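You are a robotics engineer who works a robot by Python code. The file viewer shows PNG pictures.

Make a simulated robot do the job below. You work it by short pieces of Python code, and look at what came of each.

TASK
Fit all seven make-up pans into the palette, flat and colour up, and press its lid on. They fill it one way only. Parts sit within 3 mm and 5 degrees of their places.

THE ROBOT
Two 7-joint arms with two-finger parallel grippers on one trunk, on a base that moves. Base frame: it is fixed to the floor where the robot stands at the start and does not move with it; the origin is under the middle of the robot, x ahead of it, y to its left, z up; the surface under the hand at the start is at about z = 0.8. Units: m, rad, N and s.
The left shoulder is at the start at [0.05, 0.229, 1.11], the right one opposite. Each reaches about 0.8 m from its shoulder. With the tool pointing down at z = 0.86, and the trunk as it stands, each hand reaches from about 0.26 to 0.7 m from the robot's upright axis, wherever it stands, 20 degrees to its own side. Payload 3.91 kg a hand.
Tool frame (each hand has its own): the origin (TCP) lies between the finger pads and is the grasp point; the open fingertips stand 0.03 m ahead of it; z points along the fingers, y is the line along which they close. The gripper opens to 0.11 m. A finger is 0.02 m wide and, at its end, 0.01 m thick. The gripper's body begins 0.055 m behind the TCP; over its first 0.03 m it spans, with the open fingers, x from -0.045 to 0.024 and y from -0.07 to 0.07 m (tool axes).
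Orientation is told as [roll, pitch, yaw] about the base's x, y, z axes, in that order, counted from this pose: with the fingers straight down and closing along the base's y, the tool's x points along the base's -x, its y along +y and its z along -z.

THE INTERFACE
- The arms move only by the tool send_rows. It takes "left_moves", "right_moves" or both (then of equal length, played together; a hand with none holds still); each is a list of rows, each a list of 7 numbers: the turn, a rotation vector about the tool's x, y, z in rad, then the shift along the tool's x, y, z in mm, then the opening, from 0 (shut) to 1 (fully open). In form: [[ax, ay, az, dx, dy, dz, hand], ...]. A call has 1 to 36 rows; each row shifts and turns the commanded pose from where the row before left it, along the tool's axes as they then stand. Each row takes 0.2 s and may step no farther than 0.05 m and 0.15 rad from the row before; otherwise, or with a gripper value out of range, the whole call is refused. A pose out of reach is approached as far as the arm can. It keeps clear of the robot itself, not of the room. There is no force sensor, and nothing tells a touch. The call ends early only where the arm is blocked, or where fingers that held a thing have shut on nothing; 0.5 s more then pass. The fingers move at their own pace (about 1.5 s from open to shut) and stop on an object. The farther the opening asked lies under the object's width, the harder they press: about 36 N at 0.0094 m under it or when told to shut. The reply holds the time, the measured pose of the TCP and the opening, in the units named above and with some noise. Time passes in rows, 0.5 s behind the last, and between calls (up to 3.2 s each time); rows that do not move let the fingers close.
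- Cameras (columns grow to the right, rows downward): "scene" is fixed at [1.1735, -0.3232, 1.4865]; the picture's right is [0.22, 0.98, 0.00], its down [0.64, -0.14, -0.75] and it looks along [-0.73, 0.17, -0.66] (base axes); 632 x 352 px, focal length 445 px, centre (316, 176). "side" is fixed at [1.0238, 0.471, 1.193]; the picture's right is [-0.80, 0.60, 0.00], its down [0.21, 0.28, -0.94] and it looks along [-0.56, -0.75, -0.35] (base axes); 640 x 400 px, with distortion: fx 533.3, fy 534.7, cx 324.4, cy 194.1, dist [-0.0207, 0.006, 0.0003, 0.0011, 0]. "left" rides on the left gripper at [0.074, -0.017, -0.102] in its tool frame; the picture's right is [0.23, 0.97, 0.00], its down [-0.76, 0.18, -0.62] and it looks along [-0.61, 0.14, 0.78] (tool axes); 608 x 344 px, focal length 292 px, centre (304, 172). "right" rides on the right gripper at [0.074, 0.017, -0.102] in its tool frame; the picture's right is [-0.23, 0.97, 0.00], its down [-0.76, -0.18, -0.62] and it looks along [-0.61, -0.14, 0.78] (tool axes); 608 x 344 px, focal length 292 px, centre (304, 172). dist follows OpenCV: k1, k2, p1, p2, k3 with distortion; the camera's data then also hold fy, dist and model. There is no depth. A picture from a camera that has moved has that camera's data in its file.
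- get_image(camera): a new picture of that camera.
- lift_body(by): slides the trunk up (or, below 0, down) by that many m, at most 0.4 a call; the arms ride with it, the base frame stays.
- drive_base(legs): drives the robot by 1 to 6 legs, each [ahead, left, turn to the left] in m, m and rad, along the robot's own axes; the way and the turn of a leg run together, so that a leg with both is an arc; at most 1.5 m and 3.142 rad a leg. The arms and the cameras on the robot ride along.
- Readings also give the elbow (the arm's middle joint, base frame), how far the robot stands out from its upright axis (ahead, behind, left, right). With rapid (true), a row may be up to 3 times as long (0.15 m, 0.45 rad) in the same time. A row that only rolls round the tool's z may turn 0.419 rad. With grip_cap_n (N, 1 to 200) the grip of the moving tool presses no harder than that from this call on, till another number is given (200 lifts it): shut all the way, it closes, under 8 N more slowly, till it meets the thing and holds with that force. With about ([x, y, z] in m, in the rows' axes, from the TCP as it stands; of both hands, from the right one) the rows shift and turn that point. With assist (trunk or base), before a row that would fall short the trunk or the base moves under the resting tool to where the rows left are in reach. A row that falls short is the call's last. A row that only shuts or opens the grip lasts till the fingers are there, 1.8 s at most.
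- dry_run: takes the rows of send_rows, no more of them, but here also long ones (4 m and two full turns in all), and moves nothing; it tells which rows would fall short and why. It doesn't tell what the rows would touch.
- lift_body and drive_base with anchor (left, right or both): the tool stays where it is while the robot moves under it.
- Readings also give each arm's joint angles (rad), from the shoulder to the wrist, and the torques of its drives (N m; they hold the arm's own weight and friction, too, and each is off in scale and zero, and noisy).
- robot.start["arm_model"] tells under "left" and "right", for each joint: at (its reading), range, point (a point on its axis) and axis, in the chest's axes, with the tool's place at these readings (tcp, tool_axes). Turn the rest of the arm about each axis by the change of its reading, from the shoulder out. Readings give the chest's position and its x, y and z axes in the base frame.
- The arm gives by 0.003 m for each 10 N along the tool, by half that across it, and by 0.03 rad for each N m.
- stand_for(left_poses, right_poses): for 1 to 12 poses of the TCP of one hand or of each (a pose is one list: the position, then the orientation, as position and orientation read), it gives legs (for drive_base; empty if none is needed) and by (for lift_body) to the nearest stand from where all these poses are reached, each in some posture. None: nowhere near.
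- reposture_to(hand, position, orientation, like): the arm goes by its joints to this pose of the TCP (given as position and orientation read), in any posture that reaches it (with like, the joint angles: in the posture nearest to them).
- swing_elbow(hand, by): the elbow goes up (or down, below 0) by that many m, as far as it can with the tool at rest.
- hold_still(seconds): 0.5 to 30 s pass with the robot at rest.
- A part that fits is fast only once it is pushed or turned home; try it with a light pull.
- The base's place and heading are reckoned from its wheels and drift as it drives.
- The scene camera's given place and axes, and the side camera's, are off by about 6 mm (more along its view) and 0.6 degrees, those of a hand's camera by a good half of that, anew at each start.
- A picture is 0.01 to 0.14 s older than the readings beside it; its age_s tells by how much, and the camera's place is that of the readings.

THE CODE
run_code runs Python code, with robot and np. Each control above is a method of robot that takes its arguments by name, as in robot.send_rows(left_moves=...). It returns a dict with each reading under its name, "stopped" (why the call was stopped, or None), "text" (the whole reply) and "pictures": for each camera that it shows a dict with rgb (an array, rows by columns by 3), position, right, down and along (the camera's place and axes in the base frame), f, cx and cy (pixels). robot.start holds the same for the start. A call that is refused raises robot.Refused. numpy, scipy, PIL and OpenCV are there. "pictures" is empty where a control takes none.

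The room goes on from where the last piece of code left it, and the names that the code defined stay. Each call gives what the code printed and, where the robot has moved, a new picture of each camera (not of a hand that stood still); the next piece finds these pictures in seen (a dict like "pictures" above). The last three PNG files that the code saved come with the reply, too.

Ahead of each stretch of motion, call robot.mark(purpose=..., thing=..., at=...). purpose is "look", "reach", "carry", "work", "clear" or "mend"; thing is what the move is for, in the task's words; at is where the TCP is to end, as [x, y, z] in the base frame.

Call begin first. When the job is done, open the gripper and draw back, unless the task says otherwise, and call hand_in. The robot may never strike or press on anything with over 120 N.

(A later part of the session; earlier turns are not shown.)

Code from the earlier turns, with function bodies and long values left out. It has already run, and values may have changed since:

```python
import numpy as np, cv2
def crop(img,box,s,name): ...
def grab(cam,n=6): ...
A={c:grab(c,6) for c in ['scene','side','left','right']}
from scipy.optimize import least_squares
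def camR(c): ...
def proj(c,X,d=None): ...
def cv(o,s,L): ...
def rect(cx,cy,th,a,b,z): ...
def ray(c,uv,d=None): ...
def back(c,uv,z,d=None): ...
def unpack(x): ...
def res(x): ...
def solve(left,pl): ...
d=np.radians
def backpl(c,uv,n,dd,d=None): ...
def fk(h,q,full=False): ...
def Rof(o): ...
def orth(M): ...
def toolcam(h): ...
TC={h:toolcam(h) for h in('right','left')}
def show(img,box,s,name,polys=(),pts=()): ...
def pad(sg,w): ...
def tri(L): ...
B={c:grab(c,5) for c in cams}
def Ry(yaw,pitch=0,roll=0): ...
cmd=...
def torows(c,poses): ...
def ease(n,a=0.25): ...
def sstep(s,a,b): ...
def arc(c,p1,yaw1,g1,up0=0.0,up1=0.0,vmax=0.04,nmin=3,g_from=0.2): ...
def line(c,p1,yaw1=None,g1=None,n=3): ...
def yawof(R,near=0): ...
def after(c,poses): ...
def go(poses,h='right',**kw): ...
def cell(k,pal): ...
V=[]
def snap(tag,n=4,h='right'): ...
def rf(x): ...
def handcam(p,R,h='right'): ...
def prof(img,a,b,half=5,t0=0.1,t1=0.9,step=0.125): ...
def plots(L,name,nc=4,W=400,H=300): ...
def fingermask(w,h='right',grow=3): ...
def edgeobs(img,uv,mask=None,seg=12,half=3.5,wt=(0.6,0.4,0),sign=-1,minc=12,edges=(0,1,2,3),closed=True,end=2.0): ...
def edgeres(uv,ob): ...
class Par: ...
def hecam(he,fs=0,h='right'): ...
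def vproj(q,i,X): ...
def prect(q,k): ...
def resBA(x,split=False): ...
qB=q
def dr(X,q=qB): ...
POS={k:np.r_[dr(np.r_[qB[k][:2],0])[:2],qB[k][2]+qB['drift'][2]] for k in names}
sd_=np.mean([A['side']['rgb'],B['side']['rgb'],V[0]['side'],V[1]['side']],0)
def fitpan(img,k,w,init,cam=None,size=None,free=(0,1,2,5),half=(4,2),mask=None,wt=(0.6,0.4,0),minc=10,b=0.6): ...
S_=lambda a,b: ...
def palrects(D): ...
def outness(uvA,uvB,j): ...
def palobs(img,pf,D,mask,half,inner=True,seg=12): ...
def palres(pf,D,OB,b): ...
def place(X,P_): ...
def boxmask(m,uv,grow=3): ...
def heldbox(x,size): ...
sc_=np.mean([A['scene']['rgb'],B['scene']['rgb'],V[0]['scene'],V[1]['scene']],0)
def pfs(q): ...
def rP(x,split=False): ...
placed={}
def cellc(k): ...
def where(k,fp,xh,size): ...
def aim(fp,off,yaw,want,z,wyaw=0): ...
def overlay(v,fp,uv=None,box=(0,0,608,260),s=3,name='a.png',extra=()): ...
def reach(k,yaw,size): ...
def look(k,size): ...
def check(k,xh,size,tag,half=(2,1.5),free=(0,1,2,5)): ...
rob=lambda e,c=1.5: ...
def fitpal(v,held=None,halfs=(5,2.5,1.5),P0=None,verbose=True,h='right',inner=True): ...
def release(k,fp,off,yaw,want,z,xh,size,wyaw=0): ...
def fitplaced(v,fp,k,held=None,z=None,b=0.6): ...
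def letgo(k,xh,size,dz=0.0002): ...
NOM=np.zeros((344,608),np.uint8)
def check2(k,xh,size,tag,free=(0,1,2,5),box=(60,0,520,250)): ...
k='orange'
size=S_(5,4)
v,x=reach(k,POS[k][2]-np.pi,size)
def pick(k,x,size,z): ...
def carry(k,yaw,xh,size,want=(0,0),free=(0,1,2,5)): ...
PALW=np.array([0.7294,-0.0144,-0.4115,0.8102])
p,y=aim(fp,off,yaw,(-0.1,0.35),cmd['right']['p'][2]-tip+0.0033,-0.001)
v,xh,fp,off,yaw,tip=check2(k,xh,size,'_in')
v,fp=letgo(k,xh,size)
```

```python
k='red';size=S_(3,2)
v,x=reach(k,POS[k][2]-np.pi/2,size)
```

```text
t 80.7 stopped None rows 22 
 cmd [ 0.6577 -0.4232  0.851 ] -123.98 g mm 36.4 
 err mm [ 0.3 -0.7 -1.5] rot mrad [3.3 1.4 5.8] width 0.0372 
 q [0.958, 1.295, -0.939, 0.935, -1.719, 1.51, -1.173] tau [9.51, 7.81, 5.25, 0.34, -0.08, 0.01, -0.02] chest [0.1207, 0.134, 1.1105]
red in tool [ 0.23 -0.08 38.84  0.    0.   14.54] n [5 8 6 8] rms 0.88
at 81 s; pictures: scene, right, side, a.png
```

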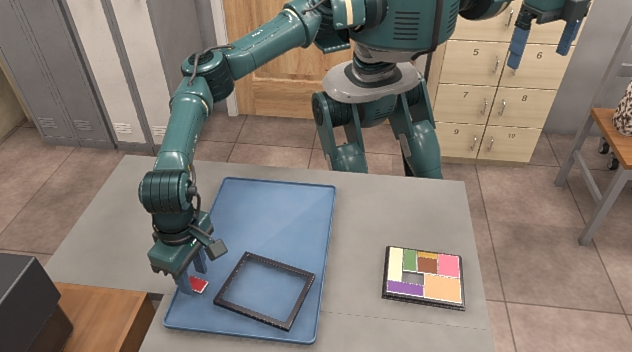

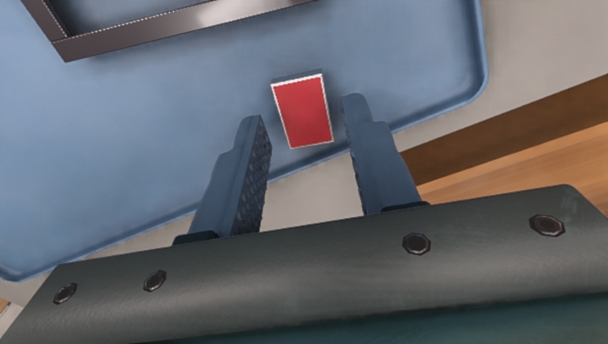

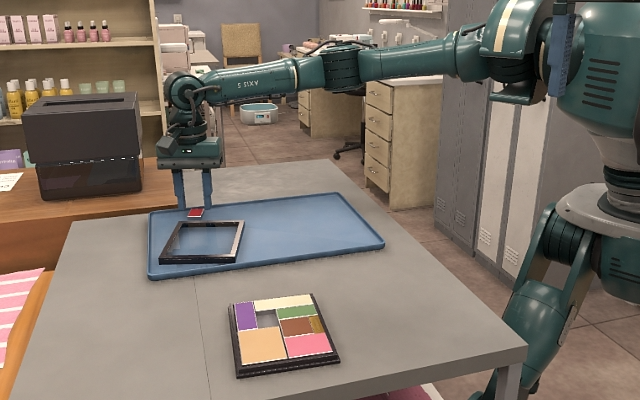

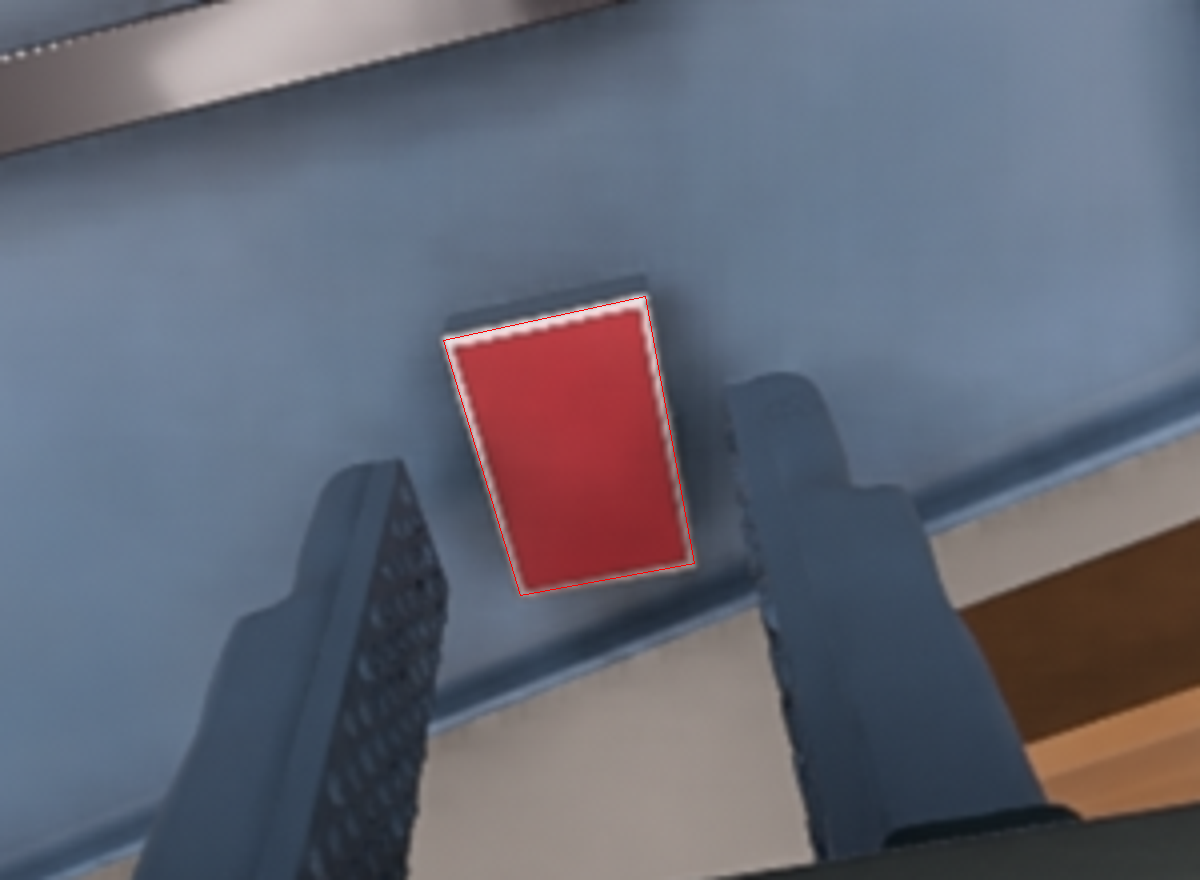

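```python
xh=pick(k,x,size,0.8390)
xg=xh.copy()
placed['brown']=(np.array([-0.0002,0.0005]),-0.002);placed['green']=(np.array([0.0,0.0007]),0.002);placed['cream']=(np.array([-0.0003,0.0002]),0.0);placed['pink']=(np.array([-0.0002,0.0003]),-0.002);placed['purple']=(np.array([-0.0005,0.0004]),-0.002)
v,xh,fp,off,yaw,tip=carry(k,PALW[2]-np.pi/2,xh,size,(-0.3,-0.2),free=(0,5))
```

```text
t 82.7 stopped None rows 5 
 cmd [ 0.6578 -0.423   0.839 ] -124.81 g mm 0.0 
 err mm [ 0.3 -0.3 -2.1] rot mrad [2.3 3.3 0.3] width 0.0249 
 q [0.935, 1.283, -0.942, 0.923, -1.712, 1.482, -1.157] tau [8.95, 8.45, 5.21, 0.78, -0.06, 0.08, 0.05] chest [0.1207, 0.134, 1.1105]
red in tool [-0.32  0.   25.74  0.    0.   -1.58] n [4 0 6 0] rms 0.28
t 87.0 stopped None rows 20 
 cmd [ 0.7333 -0.0372  0.85  ] -113.58 g mm 0.0 
 err mm [-0.5 -0.5 -0.8] rot mrad [ 0.1 -2.2  0.3] width 0.025 
 q [1.145, 0.682, -1.054, 1.239, -1.96, 1.676, -0.494] tau [14.75, 2.49, 5.78, 2.32, -0.08, -0.03, 0.01] chest [0.1207, 0.1341, 1.1105]
red in tool [-0.46  0.   25.74  0.    0.    9.56] n [0 8 6 7] rms 2.22
palette [ 730.    -14.73  810.91    0.13    0.1  -410.11] +- [0.08 0.13 0.1  1.15 1.18 1.48] [('lt', 2, 20, 0.0), ('ot', 0, 26, 0.0), ('ot', 3, 5, 0.0)]
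red off cell mm [-0.96 -0.27] yaw mrad -10.7 top z [13.3 13.4 13.4 13.4] tips above rim 9.1
  cream off [-0.04 -0.24] yaw -3.1 z 2.0 [(0, 1, 0.6), (1, 1, 0.6), (3, 6, 0.6)]
  pink off [-0.03 -0.16] yaw -8.0 z 2.02 [(0, 7, 0.68), (2, 2, 0.96), (3, 13, 0.6)]
  green off [-0.13  0.26] yaw -2.7 z 2.0 [(0, 5, 0.6), (1, 7, 0.56), (3, 1, 0.5)]
  brown off [-0.03  0.12] yaw -3.1 z 1.99 [(1, 10, 0.58), (2, 7, 0.56), (3, 4, 0.55)]
  purple off [-0.25  0.11] yaw 0.4 z 2.01 [(0, 2, 0.82), (1, 6, 0.6), (2, 9, 0.64)]
  orange off [ 0.18 -0.24] yaw 1.6 z 2.01 [(0, 10, 0.64), (2, 6, 0.64), (3, 13, 0.61)]
at 87 s; pictures: scene, right, side, c.png, a.png
```

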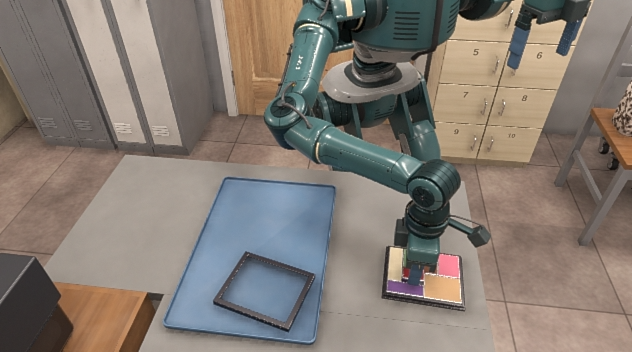

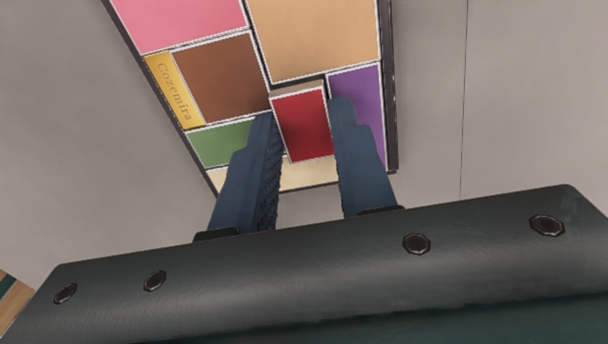

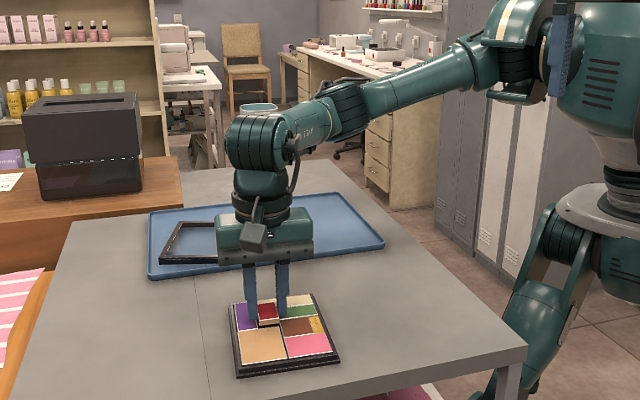

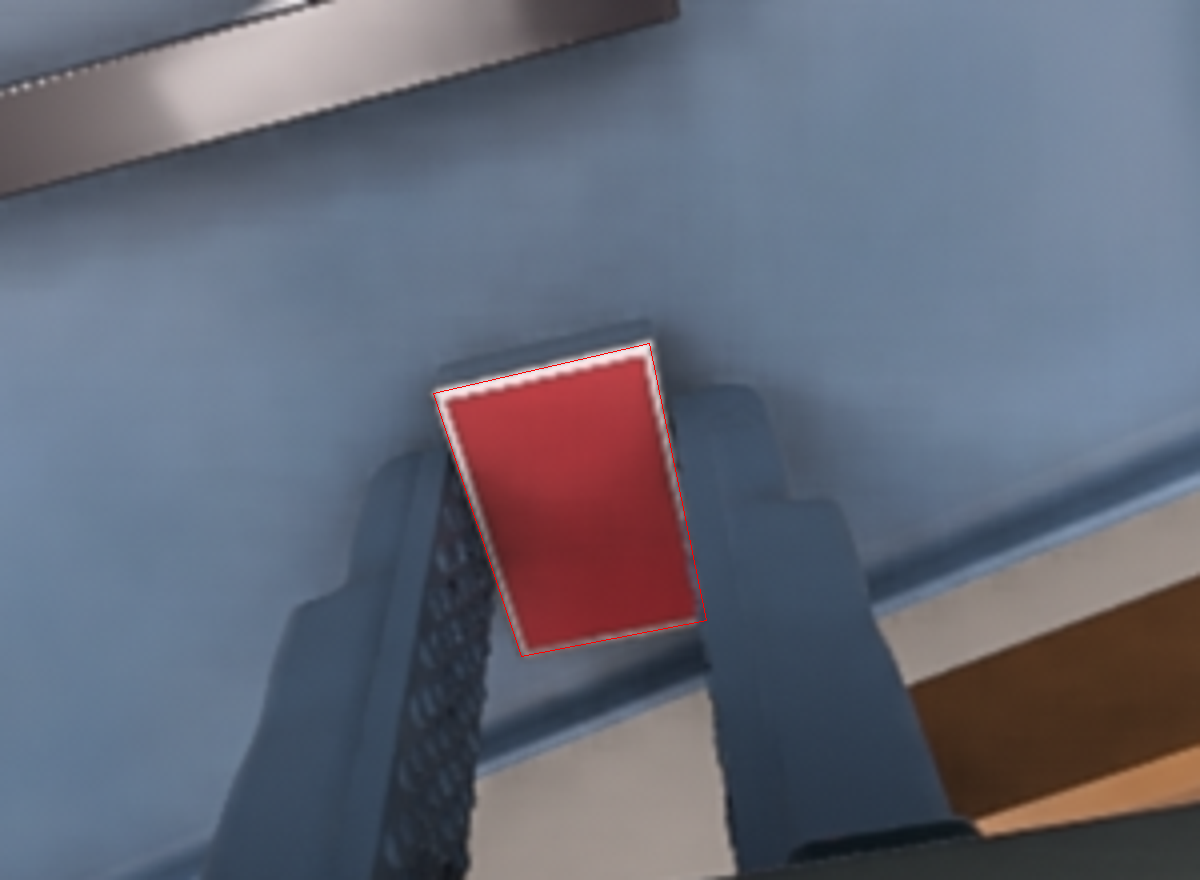

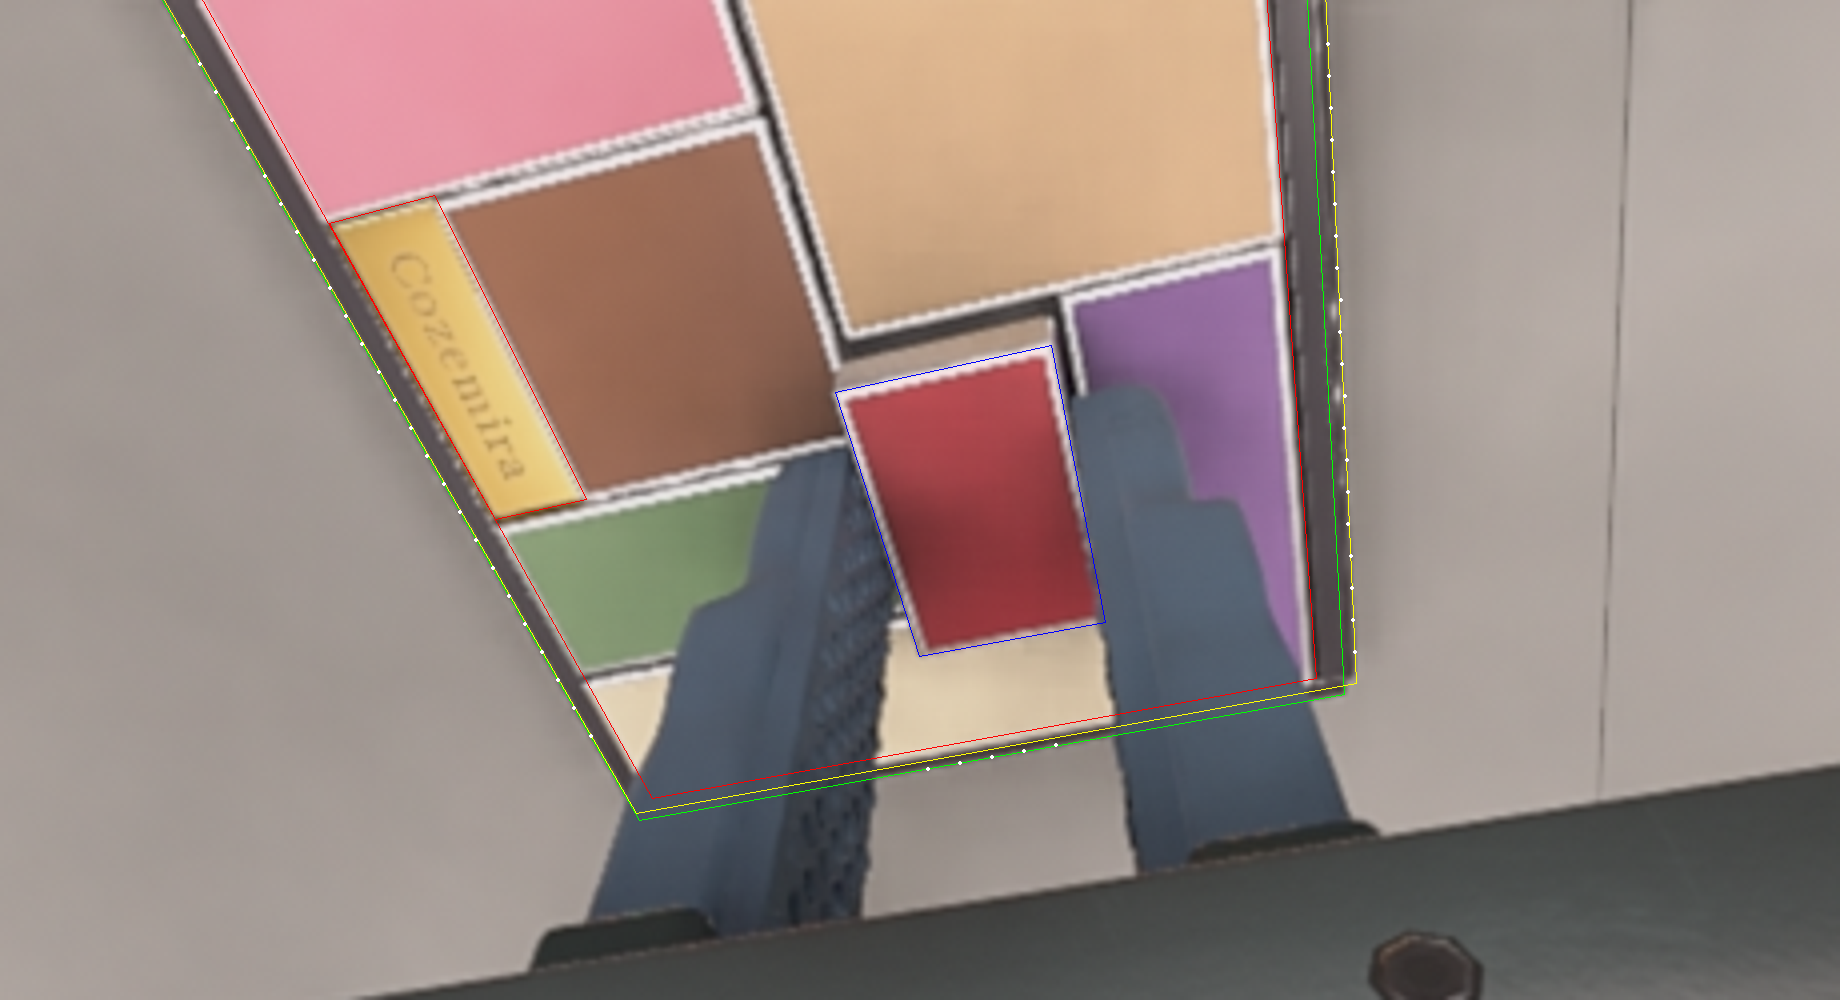

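```python
xh=np.array([-0.0008,0.0,0.0266,0,0,0.0])
off,yaw,tip=where(k,fp,xh,size)
p,y=aim(fp,off,yaw,(-0.17,-0.25),cmd['right']['p'][2]-tip+0.0034,-0.001)
c=cmd['right'];T=[(np.r_[c['p'][:2]+(p-c['p'])[:2]*a,c['p'][2]+(p-c['p'])[2]*b],Ry(y),0.0) for a,b in((0.7,0.15),(1,0.45),(1,0.8),(1,1))]
r=go(T)
v=snap('red_in');fp=fitpal(v,heldbox(xh,size));off,yaw,tip=where(k,fp,xh,size)
overlay(v,fp,proj(TC['right'],heldbox(xh,size)[:4]),(150,0,450,220),5)
for kk in placed: fitplaced(v,fp,kk,heldbox(xh,size))
```

```text
red off cell mm [-0.96 -0.61] yaw mrad -1.1 top z [12.5 12.5 12.5 12.5] tips above rim 9.1
t 87.9 stopped None rows 4 
 cmd [ 0.7342 -0.0372  0.8443] -113.57 g mm 0.0 
 err mm [0.5 0.3 1.7] rot mrad [ 1.2 -4.9  0.2] width 0.025 
 q [1.141, 0.677, -1.058, 1.227, -1.963, 1.665, -0.499] tau [13.45, 2.49, 5.22, 1.97, -0.03, -0.12, -0.04] chest [0.1203, 0.1341, 1.1105]
palette [ 729.84  -15.07  808.86    0.09   -0.28 -410.82] +- [0.08 0.13 0.1  1.14 1.18 1.47] [('lt', 2, 20, -0.0), ('ot', 0, 27, -0.0), ('ot', 3, 5, -0.0)]
red off cell mm [-0.09  0.19] yaw mrad -0.4 top z [8.7 8.8 8.9 8.8] tips above rim 5.44
  cream off [ 0.06 -0.29] yaw -1.6 z 2.0 [(0, 1, 0.6), (1, 1, 0.58), (3, 6, 0.6)]
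  pink off [-0.08 -0.28] yaw -5.9 z 2.02 [(0, 8, 0.66), (2, 3, 0.79), (3, 13, 0.55)]
  green off [-0.06  0.16] yaw -1.4 z 2.0 [(0, 5, 0.61), (1, 7, 0.57), (3, 1, 0.56)]
  brown off [-0.09 -0.01] yaw -2.9 z 1.98 [(1, 10, 0.54), (2, 7, 0.62), (3, 5, 0.41)]
  purple off [-0.26  0.05] yaw -1.1 z 2.0 [(1, 6, 0.6), (2, 8, 0.61)]
  orange off [ 0.22 -0.18] yaw -3.3 z 2.01 [(0, 10, 0.59), (2, 7, 0.63), (3, 6, 0.63)]
at 88 s; pictures: scene, right, side, a.png
```

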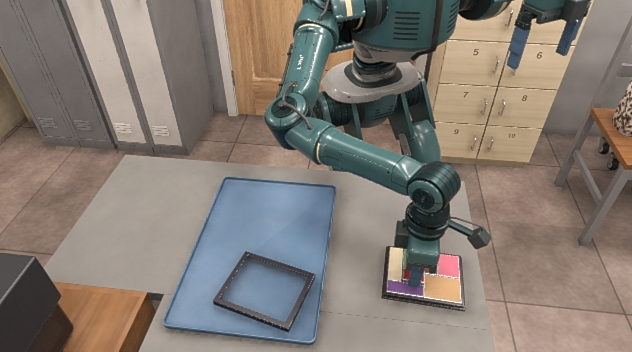

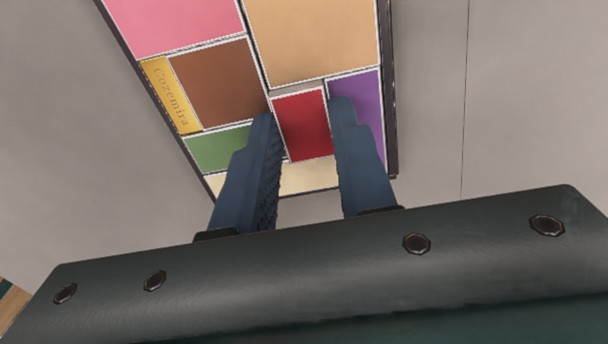

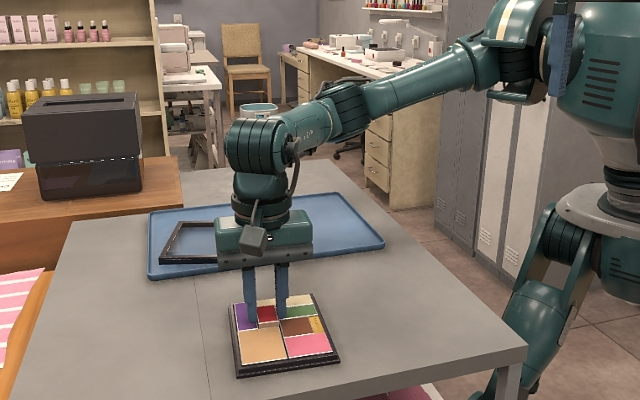

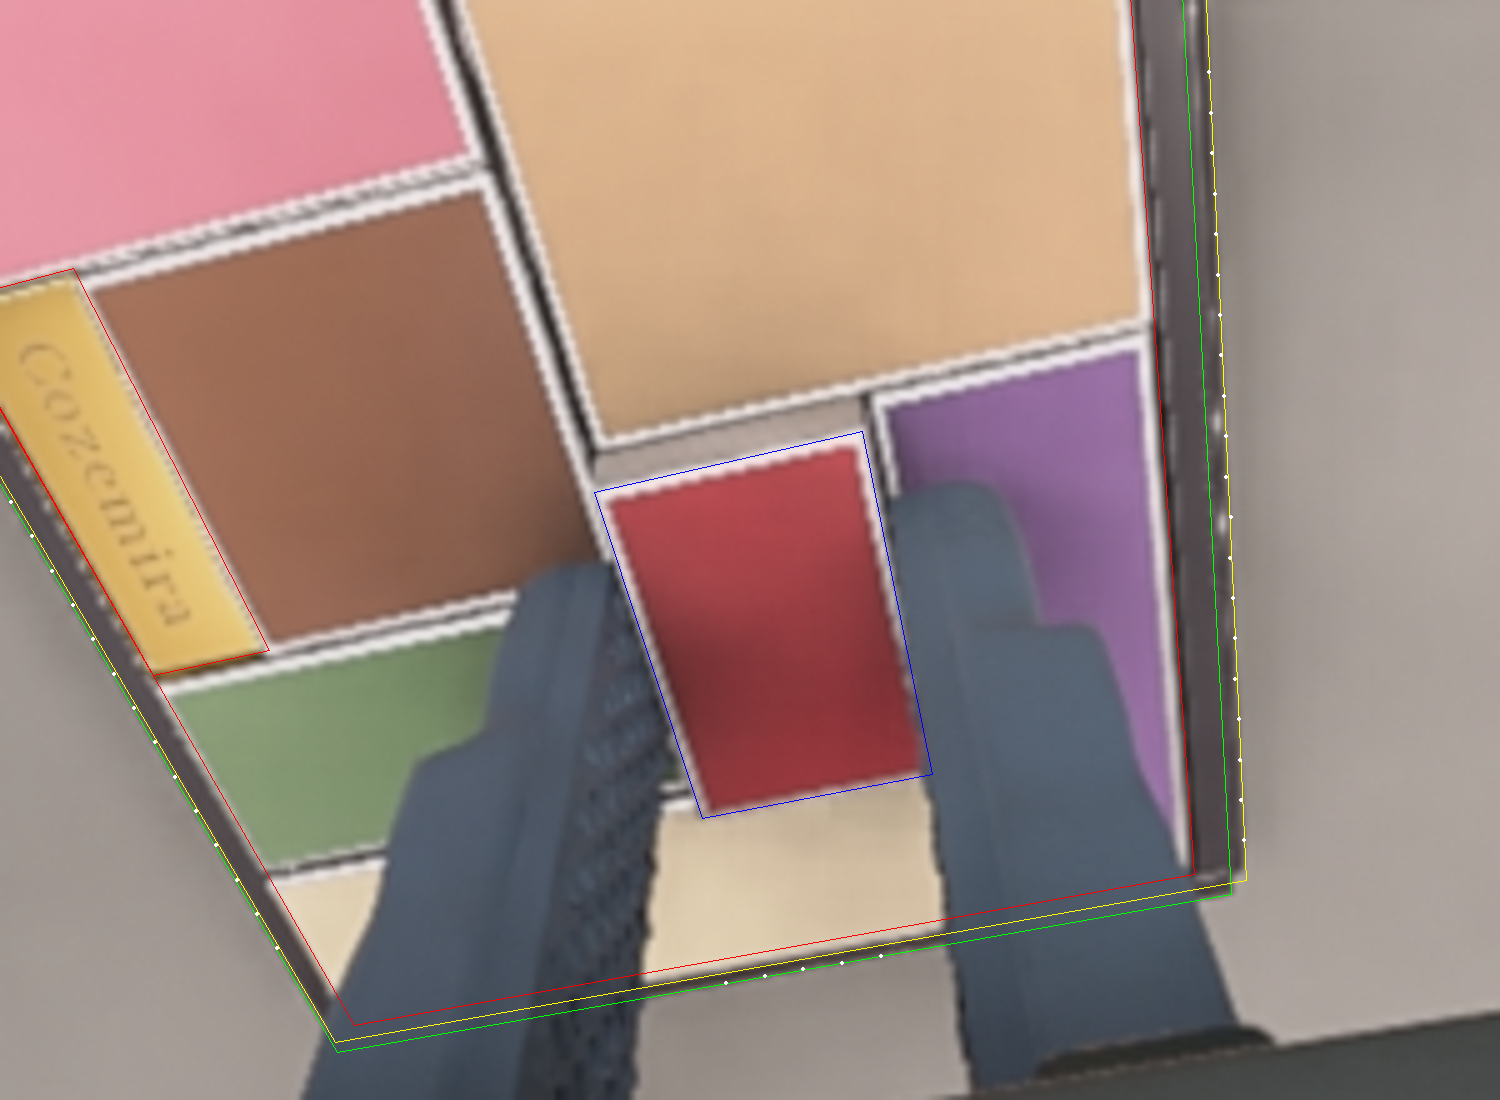

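```python
xh=xg.copy();xh[5]=0
off,yaw,tip=where(k,fp,xh,size)
c=cmd['right'];dv=fp['R']@np.array([-0.00005,-0.0008,0])
robot.mark(purpose="mend",thing="red make-up pan",at=[float(a) for a in c['p']+dv])
T=[(c['p']+dv*a+[0,0,z],c['R'],0.0) for a,z in((0.1,0.0026),(1,0.003),(1,0.002),(1,0.0007),(1,0))]
r=go(T)
v=snap('red_in2');fp=fitpal(v,heldbox(xh,size));off,yaw,tip=where(k,fp,xh,size)
overlay(v,fp,proj(TC['right'],heldbox(xh,size)[:4]),(150,0,450,220),5)
for kk in placed: fitplaced(v,fp,kk,heldbox(xh,size))
```

```text
red off cell mm [-0.09  0.67] yaw mrad -0.4 top z [9.6 9.7 9.8 9.7] tips above rim 5.44
t 89.2 stopped None rows 5 
 cmd [ 0.7338 -0.0379  0.8443] -113.57 g mm 0.0 
 err mm [ 0.7 -0.7  0.1] rot mrad [ 0.1 -2.2  0.2] width 0.025 
 q [1.14, 0.679, -1.058, 1.227, -1.963, 1.663, -0.501] tau [14.61, 1.74, 5.77, 1.86, -0.1, 0.03, -0.02] chest [0.1213, 0.1349, 1.1096]
palette [ 729.3   -14.63  810.52    0.12    0.06 -409.95] +- [0.07 0.13 0.09 1.14 1.18 1.45] [('lt', 2, 20, 0.0), ('ot', 0, 28, 0.0), ('ot', 3, 5, 0.0)]
red off cell mm [ 0.46 -0.38] yaw mrad -1.3 top z [8.  8.1 8.1 8. ] tips above rim 3.78
  cream off [-0.   -0.32] yaw -4.0 z 2.0 [(0, 1, 0.6), (1, 1, 0.6), (3, 5, 0.59)]
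  pink off [-0.04 -0.17] yaw -6.2 z 2.03 [(0, 7, 0.76), (2, 3, 1.09), (3, 13, 0.5)]
  green off [-0.08  0.28] yaw -1.7 z 2.0 [(0, 5, 0.62), (1, 8, 0.6), (3, 2, 0.62)]
  brown off [-0.08  0.12] yaw -2.6 z 1.98 [(1, 10, 0.54), (2, 7, 0.6), (3, 5, 0.41)]
  purple off [0.19 0.17] yaw 3.1 z 2.0 [(1, 7, 0.6), (2, 8, 0.6)]
  orange off [ 0.2  -0.09] yaw 0.1 z 2.02 [(0, 9, 0.65), (2, 7, 0.64), (3, 7, 0.59)]
at 89 s; pictures: scene, side, a.png
```

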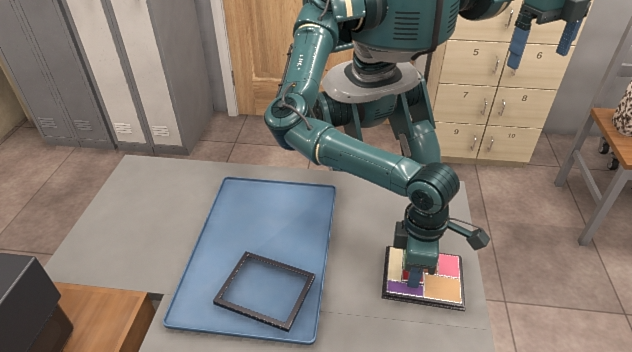

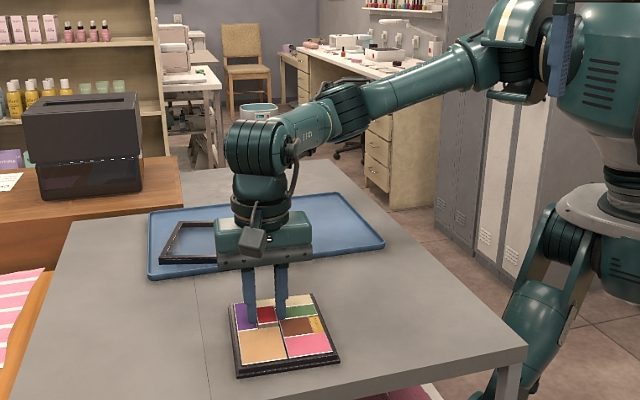

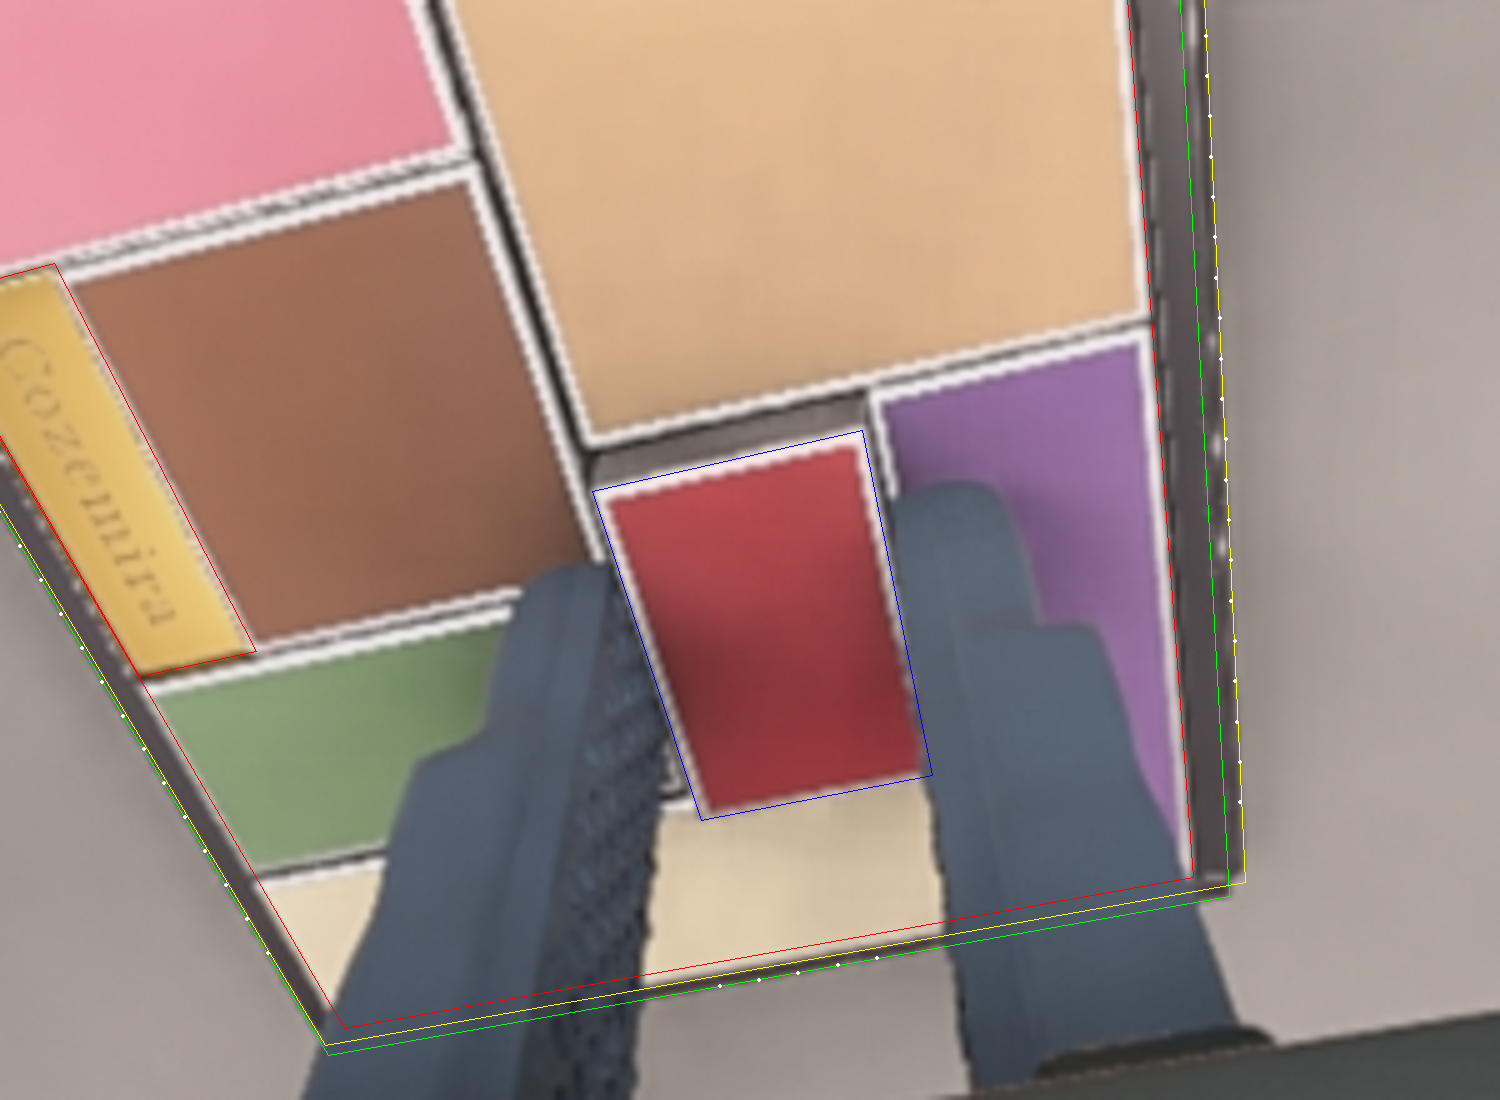

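```python
robot.mark(purpose="carry",thing="red make-up pan",at=[float(a) for a in cmd['right']['p']])
v,fp=letgo(k,xh,size)
```

```text
t 89.8 stopped None rows 1 
 cmd [ 0.7338 -0.0379  0.8443] -113.57 g mm 31.9 
 err mm [ 0.6 -0.7  0.1] rot mrad [ 0.1 -2.2  0.2] width 0.0319 
 q [1.138, 0.679, -1.058, 1.227, -1.963, 1.662, -0.501] tau [15.01, 1.74, 5.86, 1.99, -0.05, 0.05, 0.0] chest [0.1212, 0.135, 1.1097]
palette [ 729.31  -14.63  810.63    0.14    0.04 -409.67] +- [0.07 0.13 0.09 1.15 1.18 1.6 ] [('lt', 2, 17, 0.0), ('ot', 0, 27, 0.0), ('ot', 3, 8, 0.0)]
tips [ 13.45462917 -19.5620192    3.67613934]
  cream off [-0.07 -0.27] yaw -7.9 z 2.0 [(1, 6, 0.54), (2, 4, 0.56), (3, 7, 0.52)]
  pink off [ 0.   -0.15] yaw -10.2 z 2.03 [(0, 7, 0.82), (2, 3, 1.13), (3, 14, 0.57)]
  green off [-0.06  0.34] yaw 0.0 z 2.01 [(0, 5, 0.65), (1, 7, 0.61), (2, 1, 0.89)]
  brown off [-0.08  0.15] yaw -4.8 z 1.99 [(1, 10, 0.55), (2, 10, 0.58), (3, 4, 0.45)]
  purple off [0.23 0.2 ] yaw 2.8 z 2.0 [(0, 9, 0.58), (1, 7, 0.59), (2, 5, 0.57)]
  orange off [ 0.12 -0.15] yaw 4.6 z 2.02 [(0, 10, 0.64), (2, 7, 0.68), (3, 14, 0.55)]
  red off [ 0.34 -0.47] yaw -1.8 z 1.99 [(0, 8, 0.43), (1, 6, 0.59), (2, 8, 0.52), (3, 1, 0.67)]
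at 90 s; pictures: scene, right, side, a.png, c.png
```

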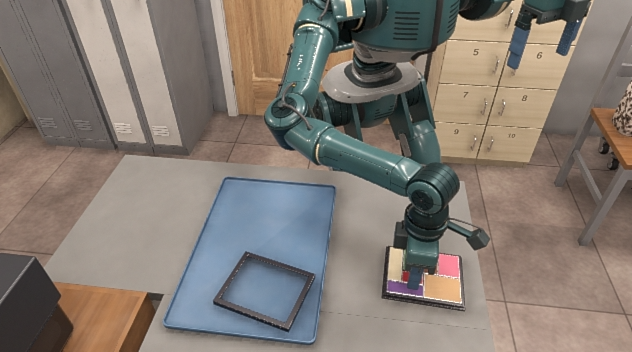

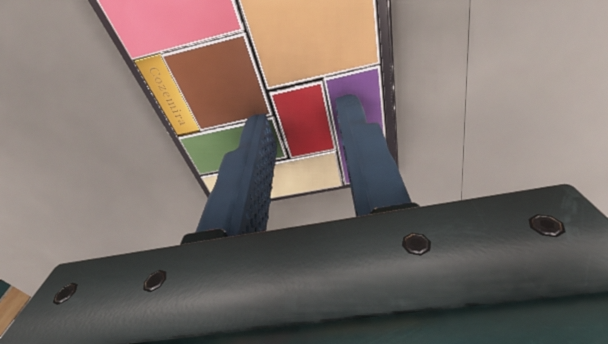

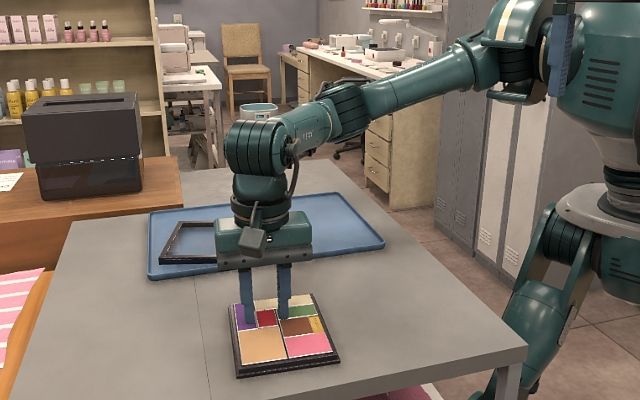

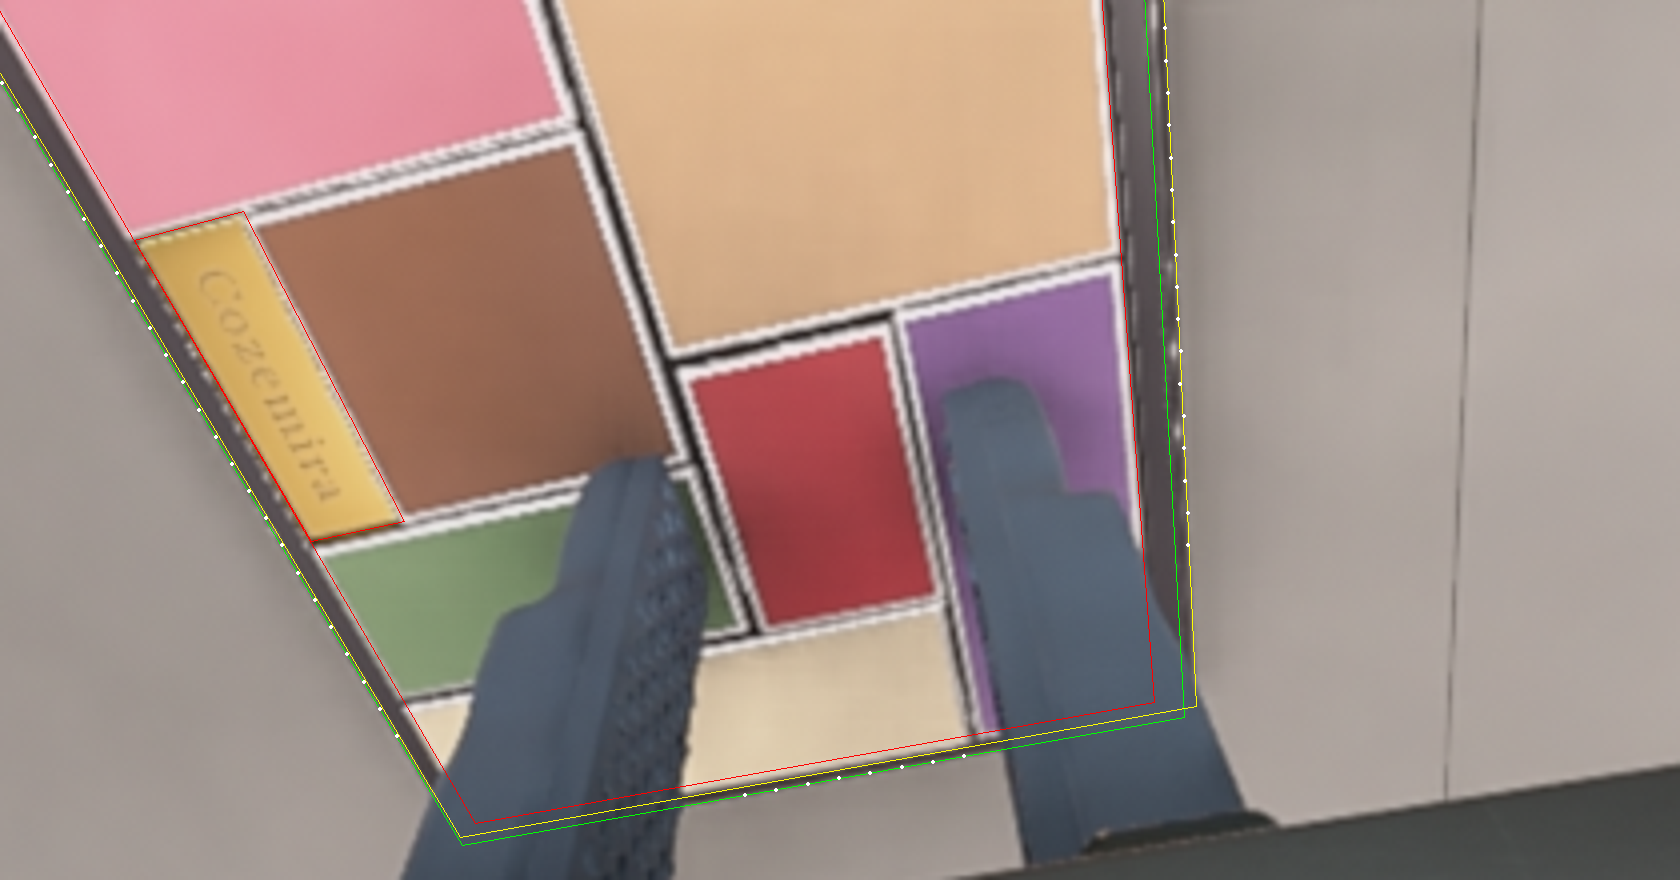

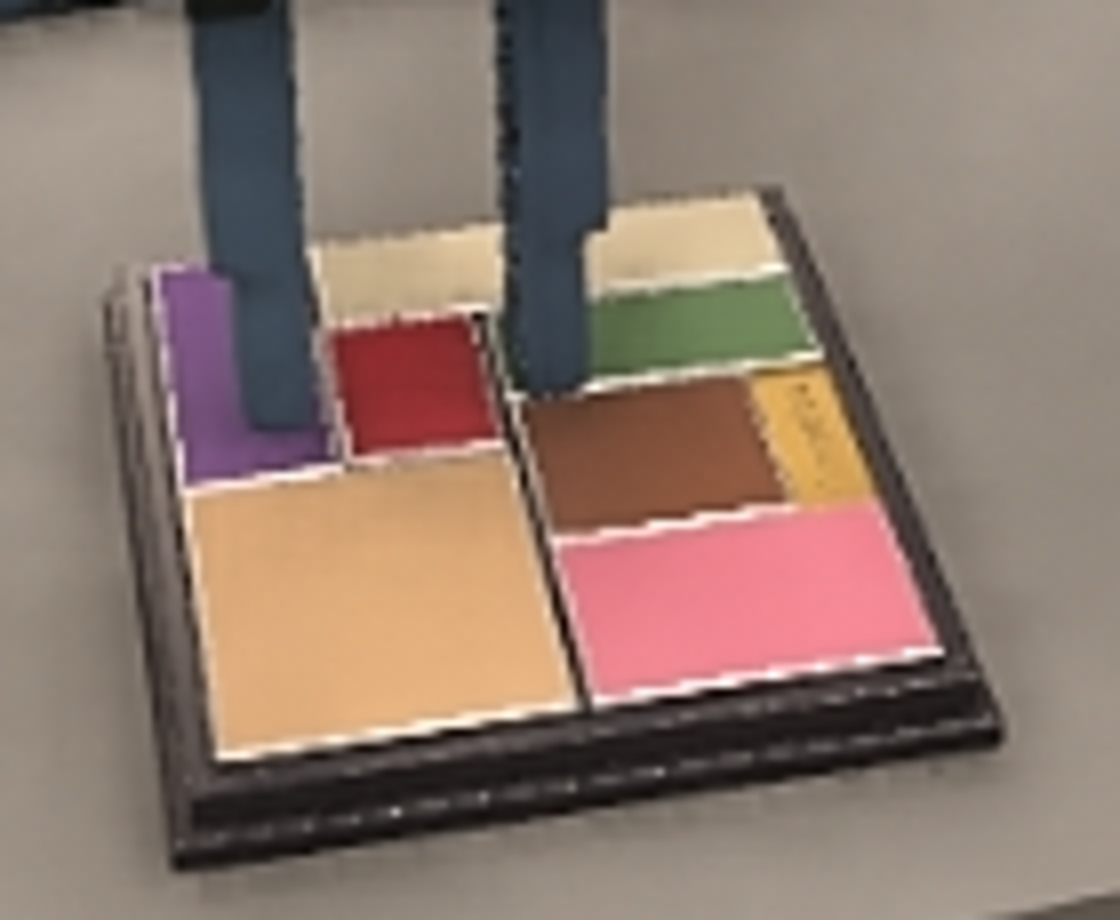

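```python
VT={vv['tag']:vv for vv in V}
def lidrects(D):
    a,b,H,f=D
    return dict(t=rect(0,0,0,a,b,0),b=rect(0,0,0,a,b,-H),i=rect(0,0,0,a-2*f,b-2*f,0))
def lidobs(img,F,D,mask,half,seg=10,minc=4,W=(0,.3,.7)):
    Rr={k:F(X) for k,X in lidrects(D).items()};out=[]
    for j in range(4):
        k='b' if outness(Rr['t'],Rr['b'],j)>0 else 't'
        out.append((k,edgeobs(img,Rr[k],mask,half=half,wt=W,sign=1,minc=minc,edges=(j,),seg=seg,end=3)))
    return [o for o in out if o[1]]
pl_=Par();pl_.add('D',[0.1184,0.1444,0.012,0.009],[.003,.003,.003,.0001]);pl_.add('P',[0.696,-0.3025,d(-34.9),0.8152],[.005,.005,.03,.003]);pl_.add('b',0.1,0.1)
tags=['cream_hover2','cream_grip','pink_hover','pink_grip','green_hover','green_grip','red_hover','red_grip']
for t in tags: pl_.add(t,[0,0,-0.0007 if t[:3] in('gre','red') else 0],0.0005)
for t in('scene','side','Br'): pl_.add(t,np.zeros(3),0.0015)
def lf(q):
    F={t:(lambda X,t=t:proj(TC['right'],(place(X,q['P'])-VT[t]['cmd']['p']-q[t])@Rof(VT[t]['read']['right_orientation']))) for t in tags}
    o=np.array([0.0008,0.0008,0])
    F.update(scene=lambda X:proj(A['scene'],place(X,q['P'])+o+q['scene'],qB['scene']),side=lambda X:proj(A['side'],place(X,q['P'])+o+q['side'],qB['side']),Br=lambda X:vproj(qB,6,place(X,q['P'])+o+q['Br']))
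    return F
im_={t:VT[t]['img'] for t in tags};im_.update(scene=sc_,side=sd_,Br=B['right']['rgb'])
mk={t:fingermask(VT[t]['read']['right_gripper_width']) for t in tags};mk.update(scene=None,side=None,Br=fingermask(0.11))
def rL(x,split=False):
    q=pl_.get(x);F=lf(q);Rr=lidrects(q['D'])
    r={t:[(edgeres(F[t](Rr[k]),ob)+q['b'][0])/0.3 for k,ob in LO[t]] for t in LO}
    return r if split else np.concatenate([rob(e) for e in sum(r.values(),[])]+[(x-pl_.x)/pl_.sig])
x=np.array(pl_.x)
for half in(4,2,1.5):
    q=pl_.get(x);F=lf(q);LO={t:lidobs(im_[t],F[t],q['D'],mk[t],half if t in tags else min(half,2)) for t in im_}
    S=least_squares(rL,x,x_scale=pl_.sig);x=S.x
sd=pl_.get(np.sqrt(np.diag(np.linalg.inv(S.jac.T@S.jac))));qL=pl_.get(x);F=lf(qL)
for kk in qL: print(kk,(qL[kk]*1000).round(2),'+-',(sd[kk]*1000).round(2))
for t,L in rL(x,True).items(): print(t,[(o[0],o[1][0][0],len(e),round(float(e.mean()),1)) for o,e in zip(LO[t],L)])
Rr=lidrects(qL['D'])
show(255*(im_['cream_grip']/255)**0.6,(510,0,608,140),9,'a.png',[(F['cream_grip'](X),c) for X,c in zip(Rr.values(),('red','yellow','lime'))])
show(255*(im_['red_grip']/255)**0.6,(0,0,340,90),5,'b.png',[(F['red_grip'](X),c) for X,c in zip(Rr.values(),('red','yellow','lime'))])
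show(255*(im_['green_grip']/255)**0.7,(250,0,380,50),12,'c.png')
```

```text
D [120.33 144.95   8.49   9.  ] +- [0.42 0.44 0.43 0.1 ]
P [ 695.18 -301.84 -608.59  814.01] +- [0.31 0.23 0.41 0.42]
b [183.31] +- [95.26]
cream_hover2 [ 0.06 -0.06  0.08] +- [0.31 0.33 0.42]
cream_grip [0.64 0.23 0.17] +- [0.31 0.34 0.41]
pink_hover [-0. -0.  0.] +- [0.42 0.32 0.5 ]
pink_grip [-0.21 -0.3   0.04] +- [0.42 0.32 0.5 ]
green_hover [-0.48 -0.13 -0.56] +- [0.25 0.22 0.49]
green_grip [-0.56  0.46 -0.58] +- [0.26 0.22 0.48]
red_hover [ 0.19 -0.29 -0.96] +- [0.35 0.26 0.42]
red_grip [ 0.55  0.09 -1.15] +- [0.36 0.26 0.41]
scene [0.23 0.03 0.43] +- [0.85 0.3  1.03]
side [ 1.21 -0.01 -2.08] +- [0.62 1.16 0.65]
Br [ 0.12 -0.08 -0.15] +- [0.43 0.48 0.75]
cream_hover2 [('b', 0, 11, -0.0), ('t', 3, 6, -0.0)]
cream_grip [('b', 0, 10, 0.0), ('t', 3, 5, -0.4)]
pink_hover [('t', 3, 18, -0.0)]
pink_grip [('t', 3, 20, -0.0)]
green_hover [('t', 0, 7, -0.0), ('t', 3, 3, -0.2)]
green_grip [('t', 0, 9, -0.1), ('t', 3, 4, -0.0)]
red_hover [('t', 0, 7, 0.0), ('t', 3, 25, -0.0)]
red_grip [('t', 0, 7, 0.0), ('t', 3, 29, 0.0)]
scene [('t', 0, 7, -0.2), ('b', 1, 6, 0.3), ('b', 2, 8, -0.1), ('t', 3, 5, 0.3)]
side [('b', 0, 3, 0.1), ('b', 1, 7, -0.2), ('t', 2, 4, 0.1), ('t', 3, 6, -0.5)]
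Br [('b', 0, 11, 0.0), ('t', 1, 6, -0.1), ('t', 2, 2, 0.4), ('t', 3, 6, -0.1)]
at 90 s; pictures: a.png, b.png, c.png
```

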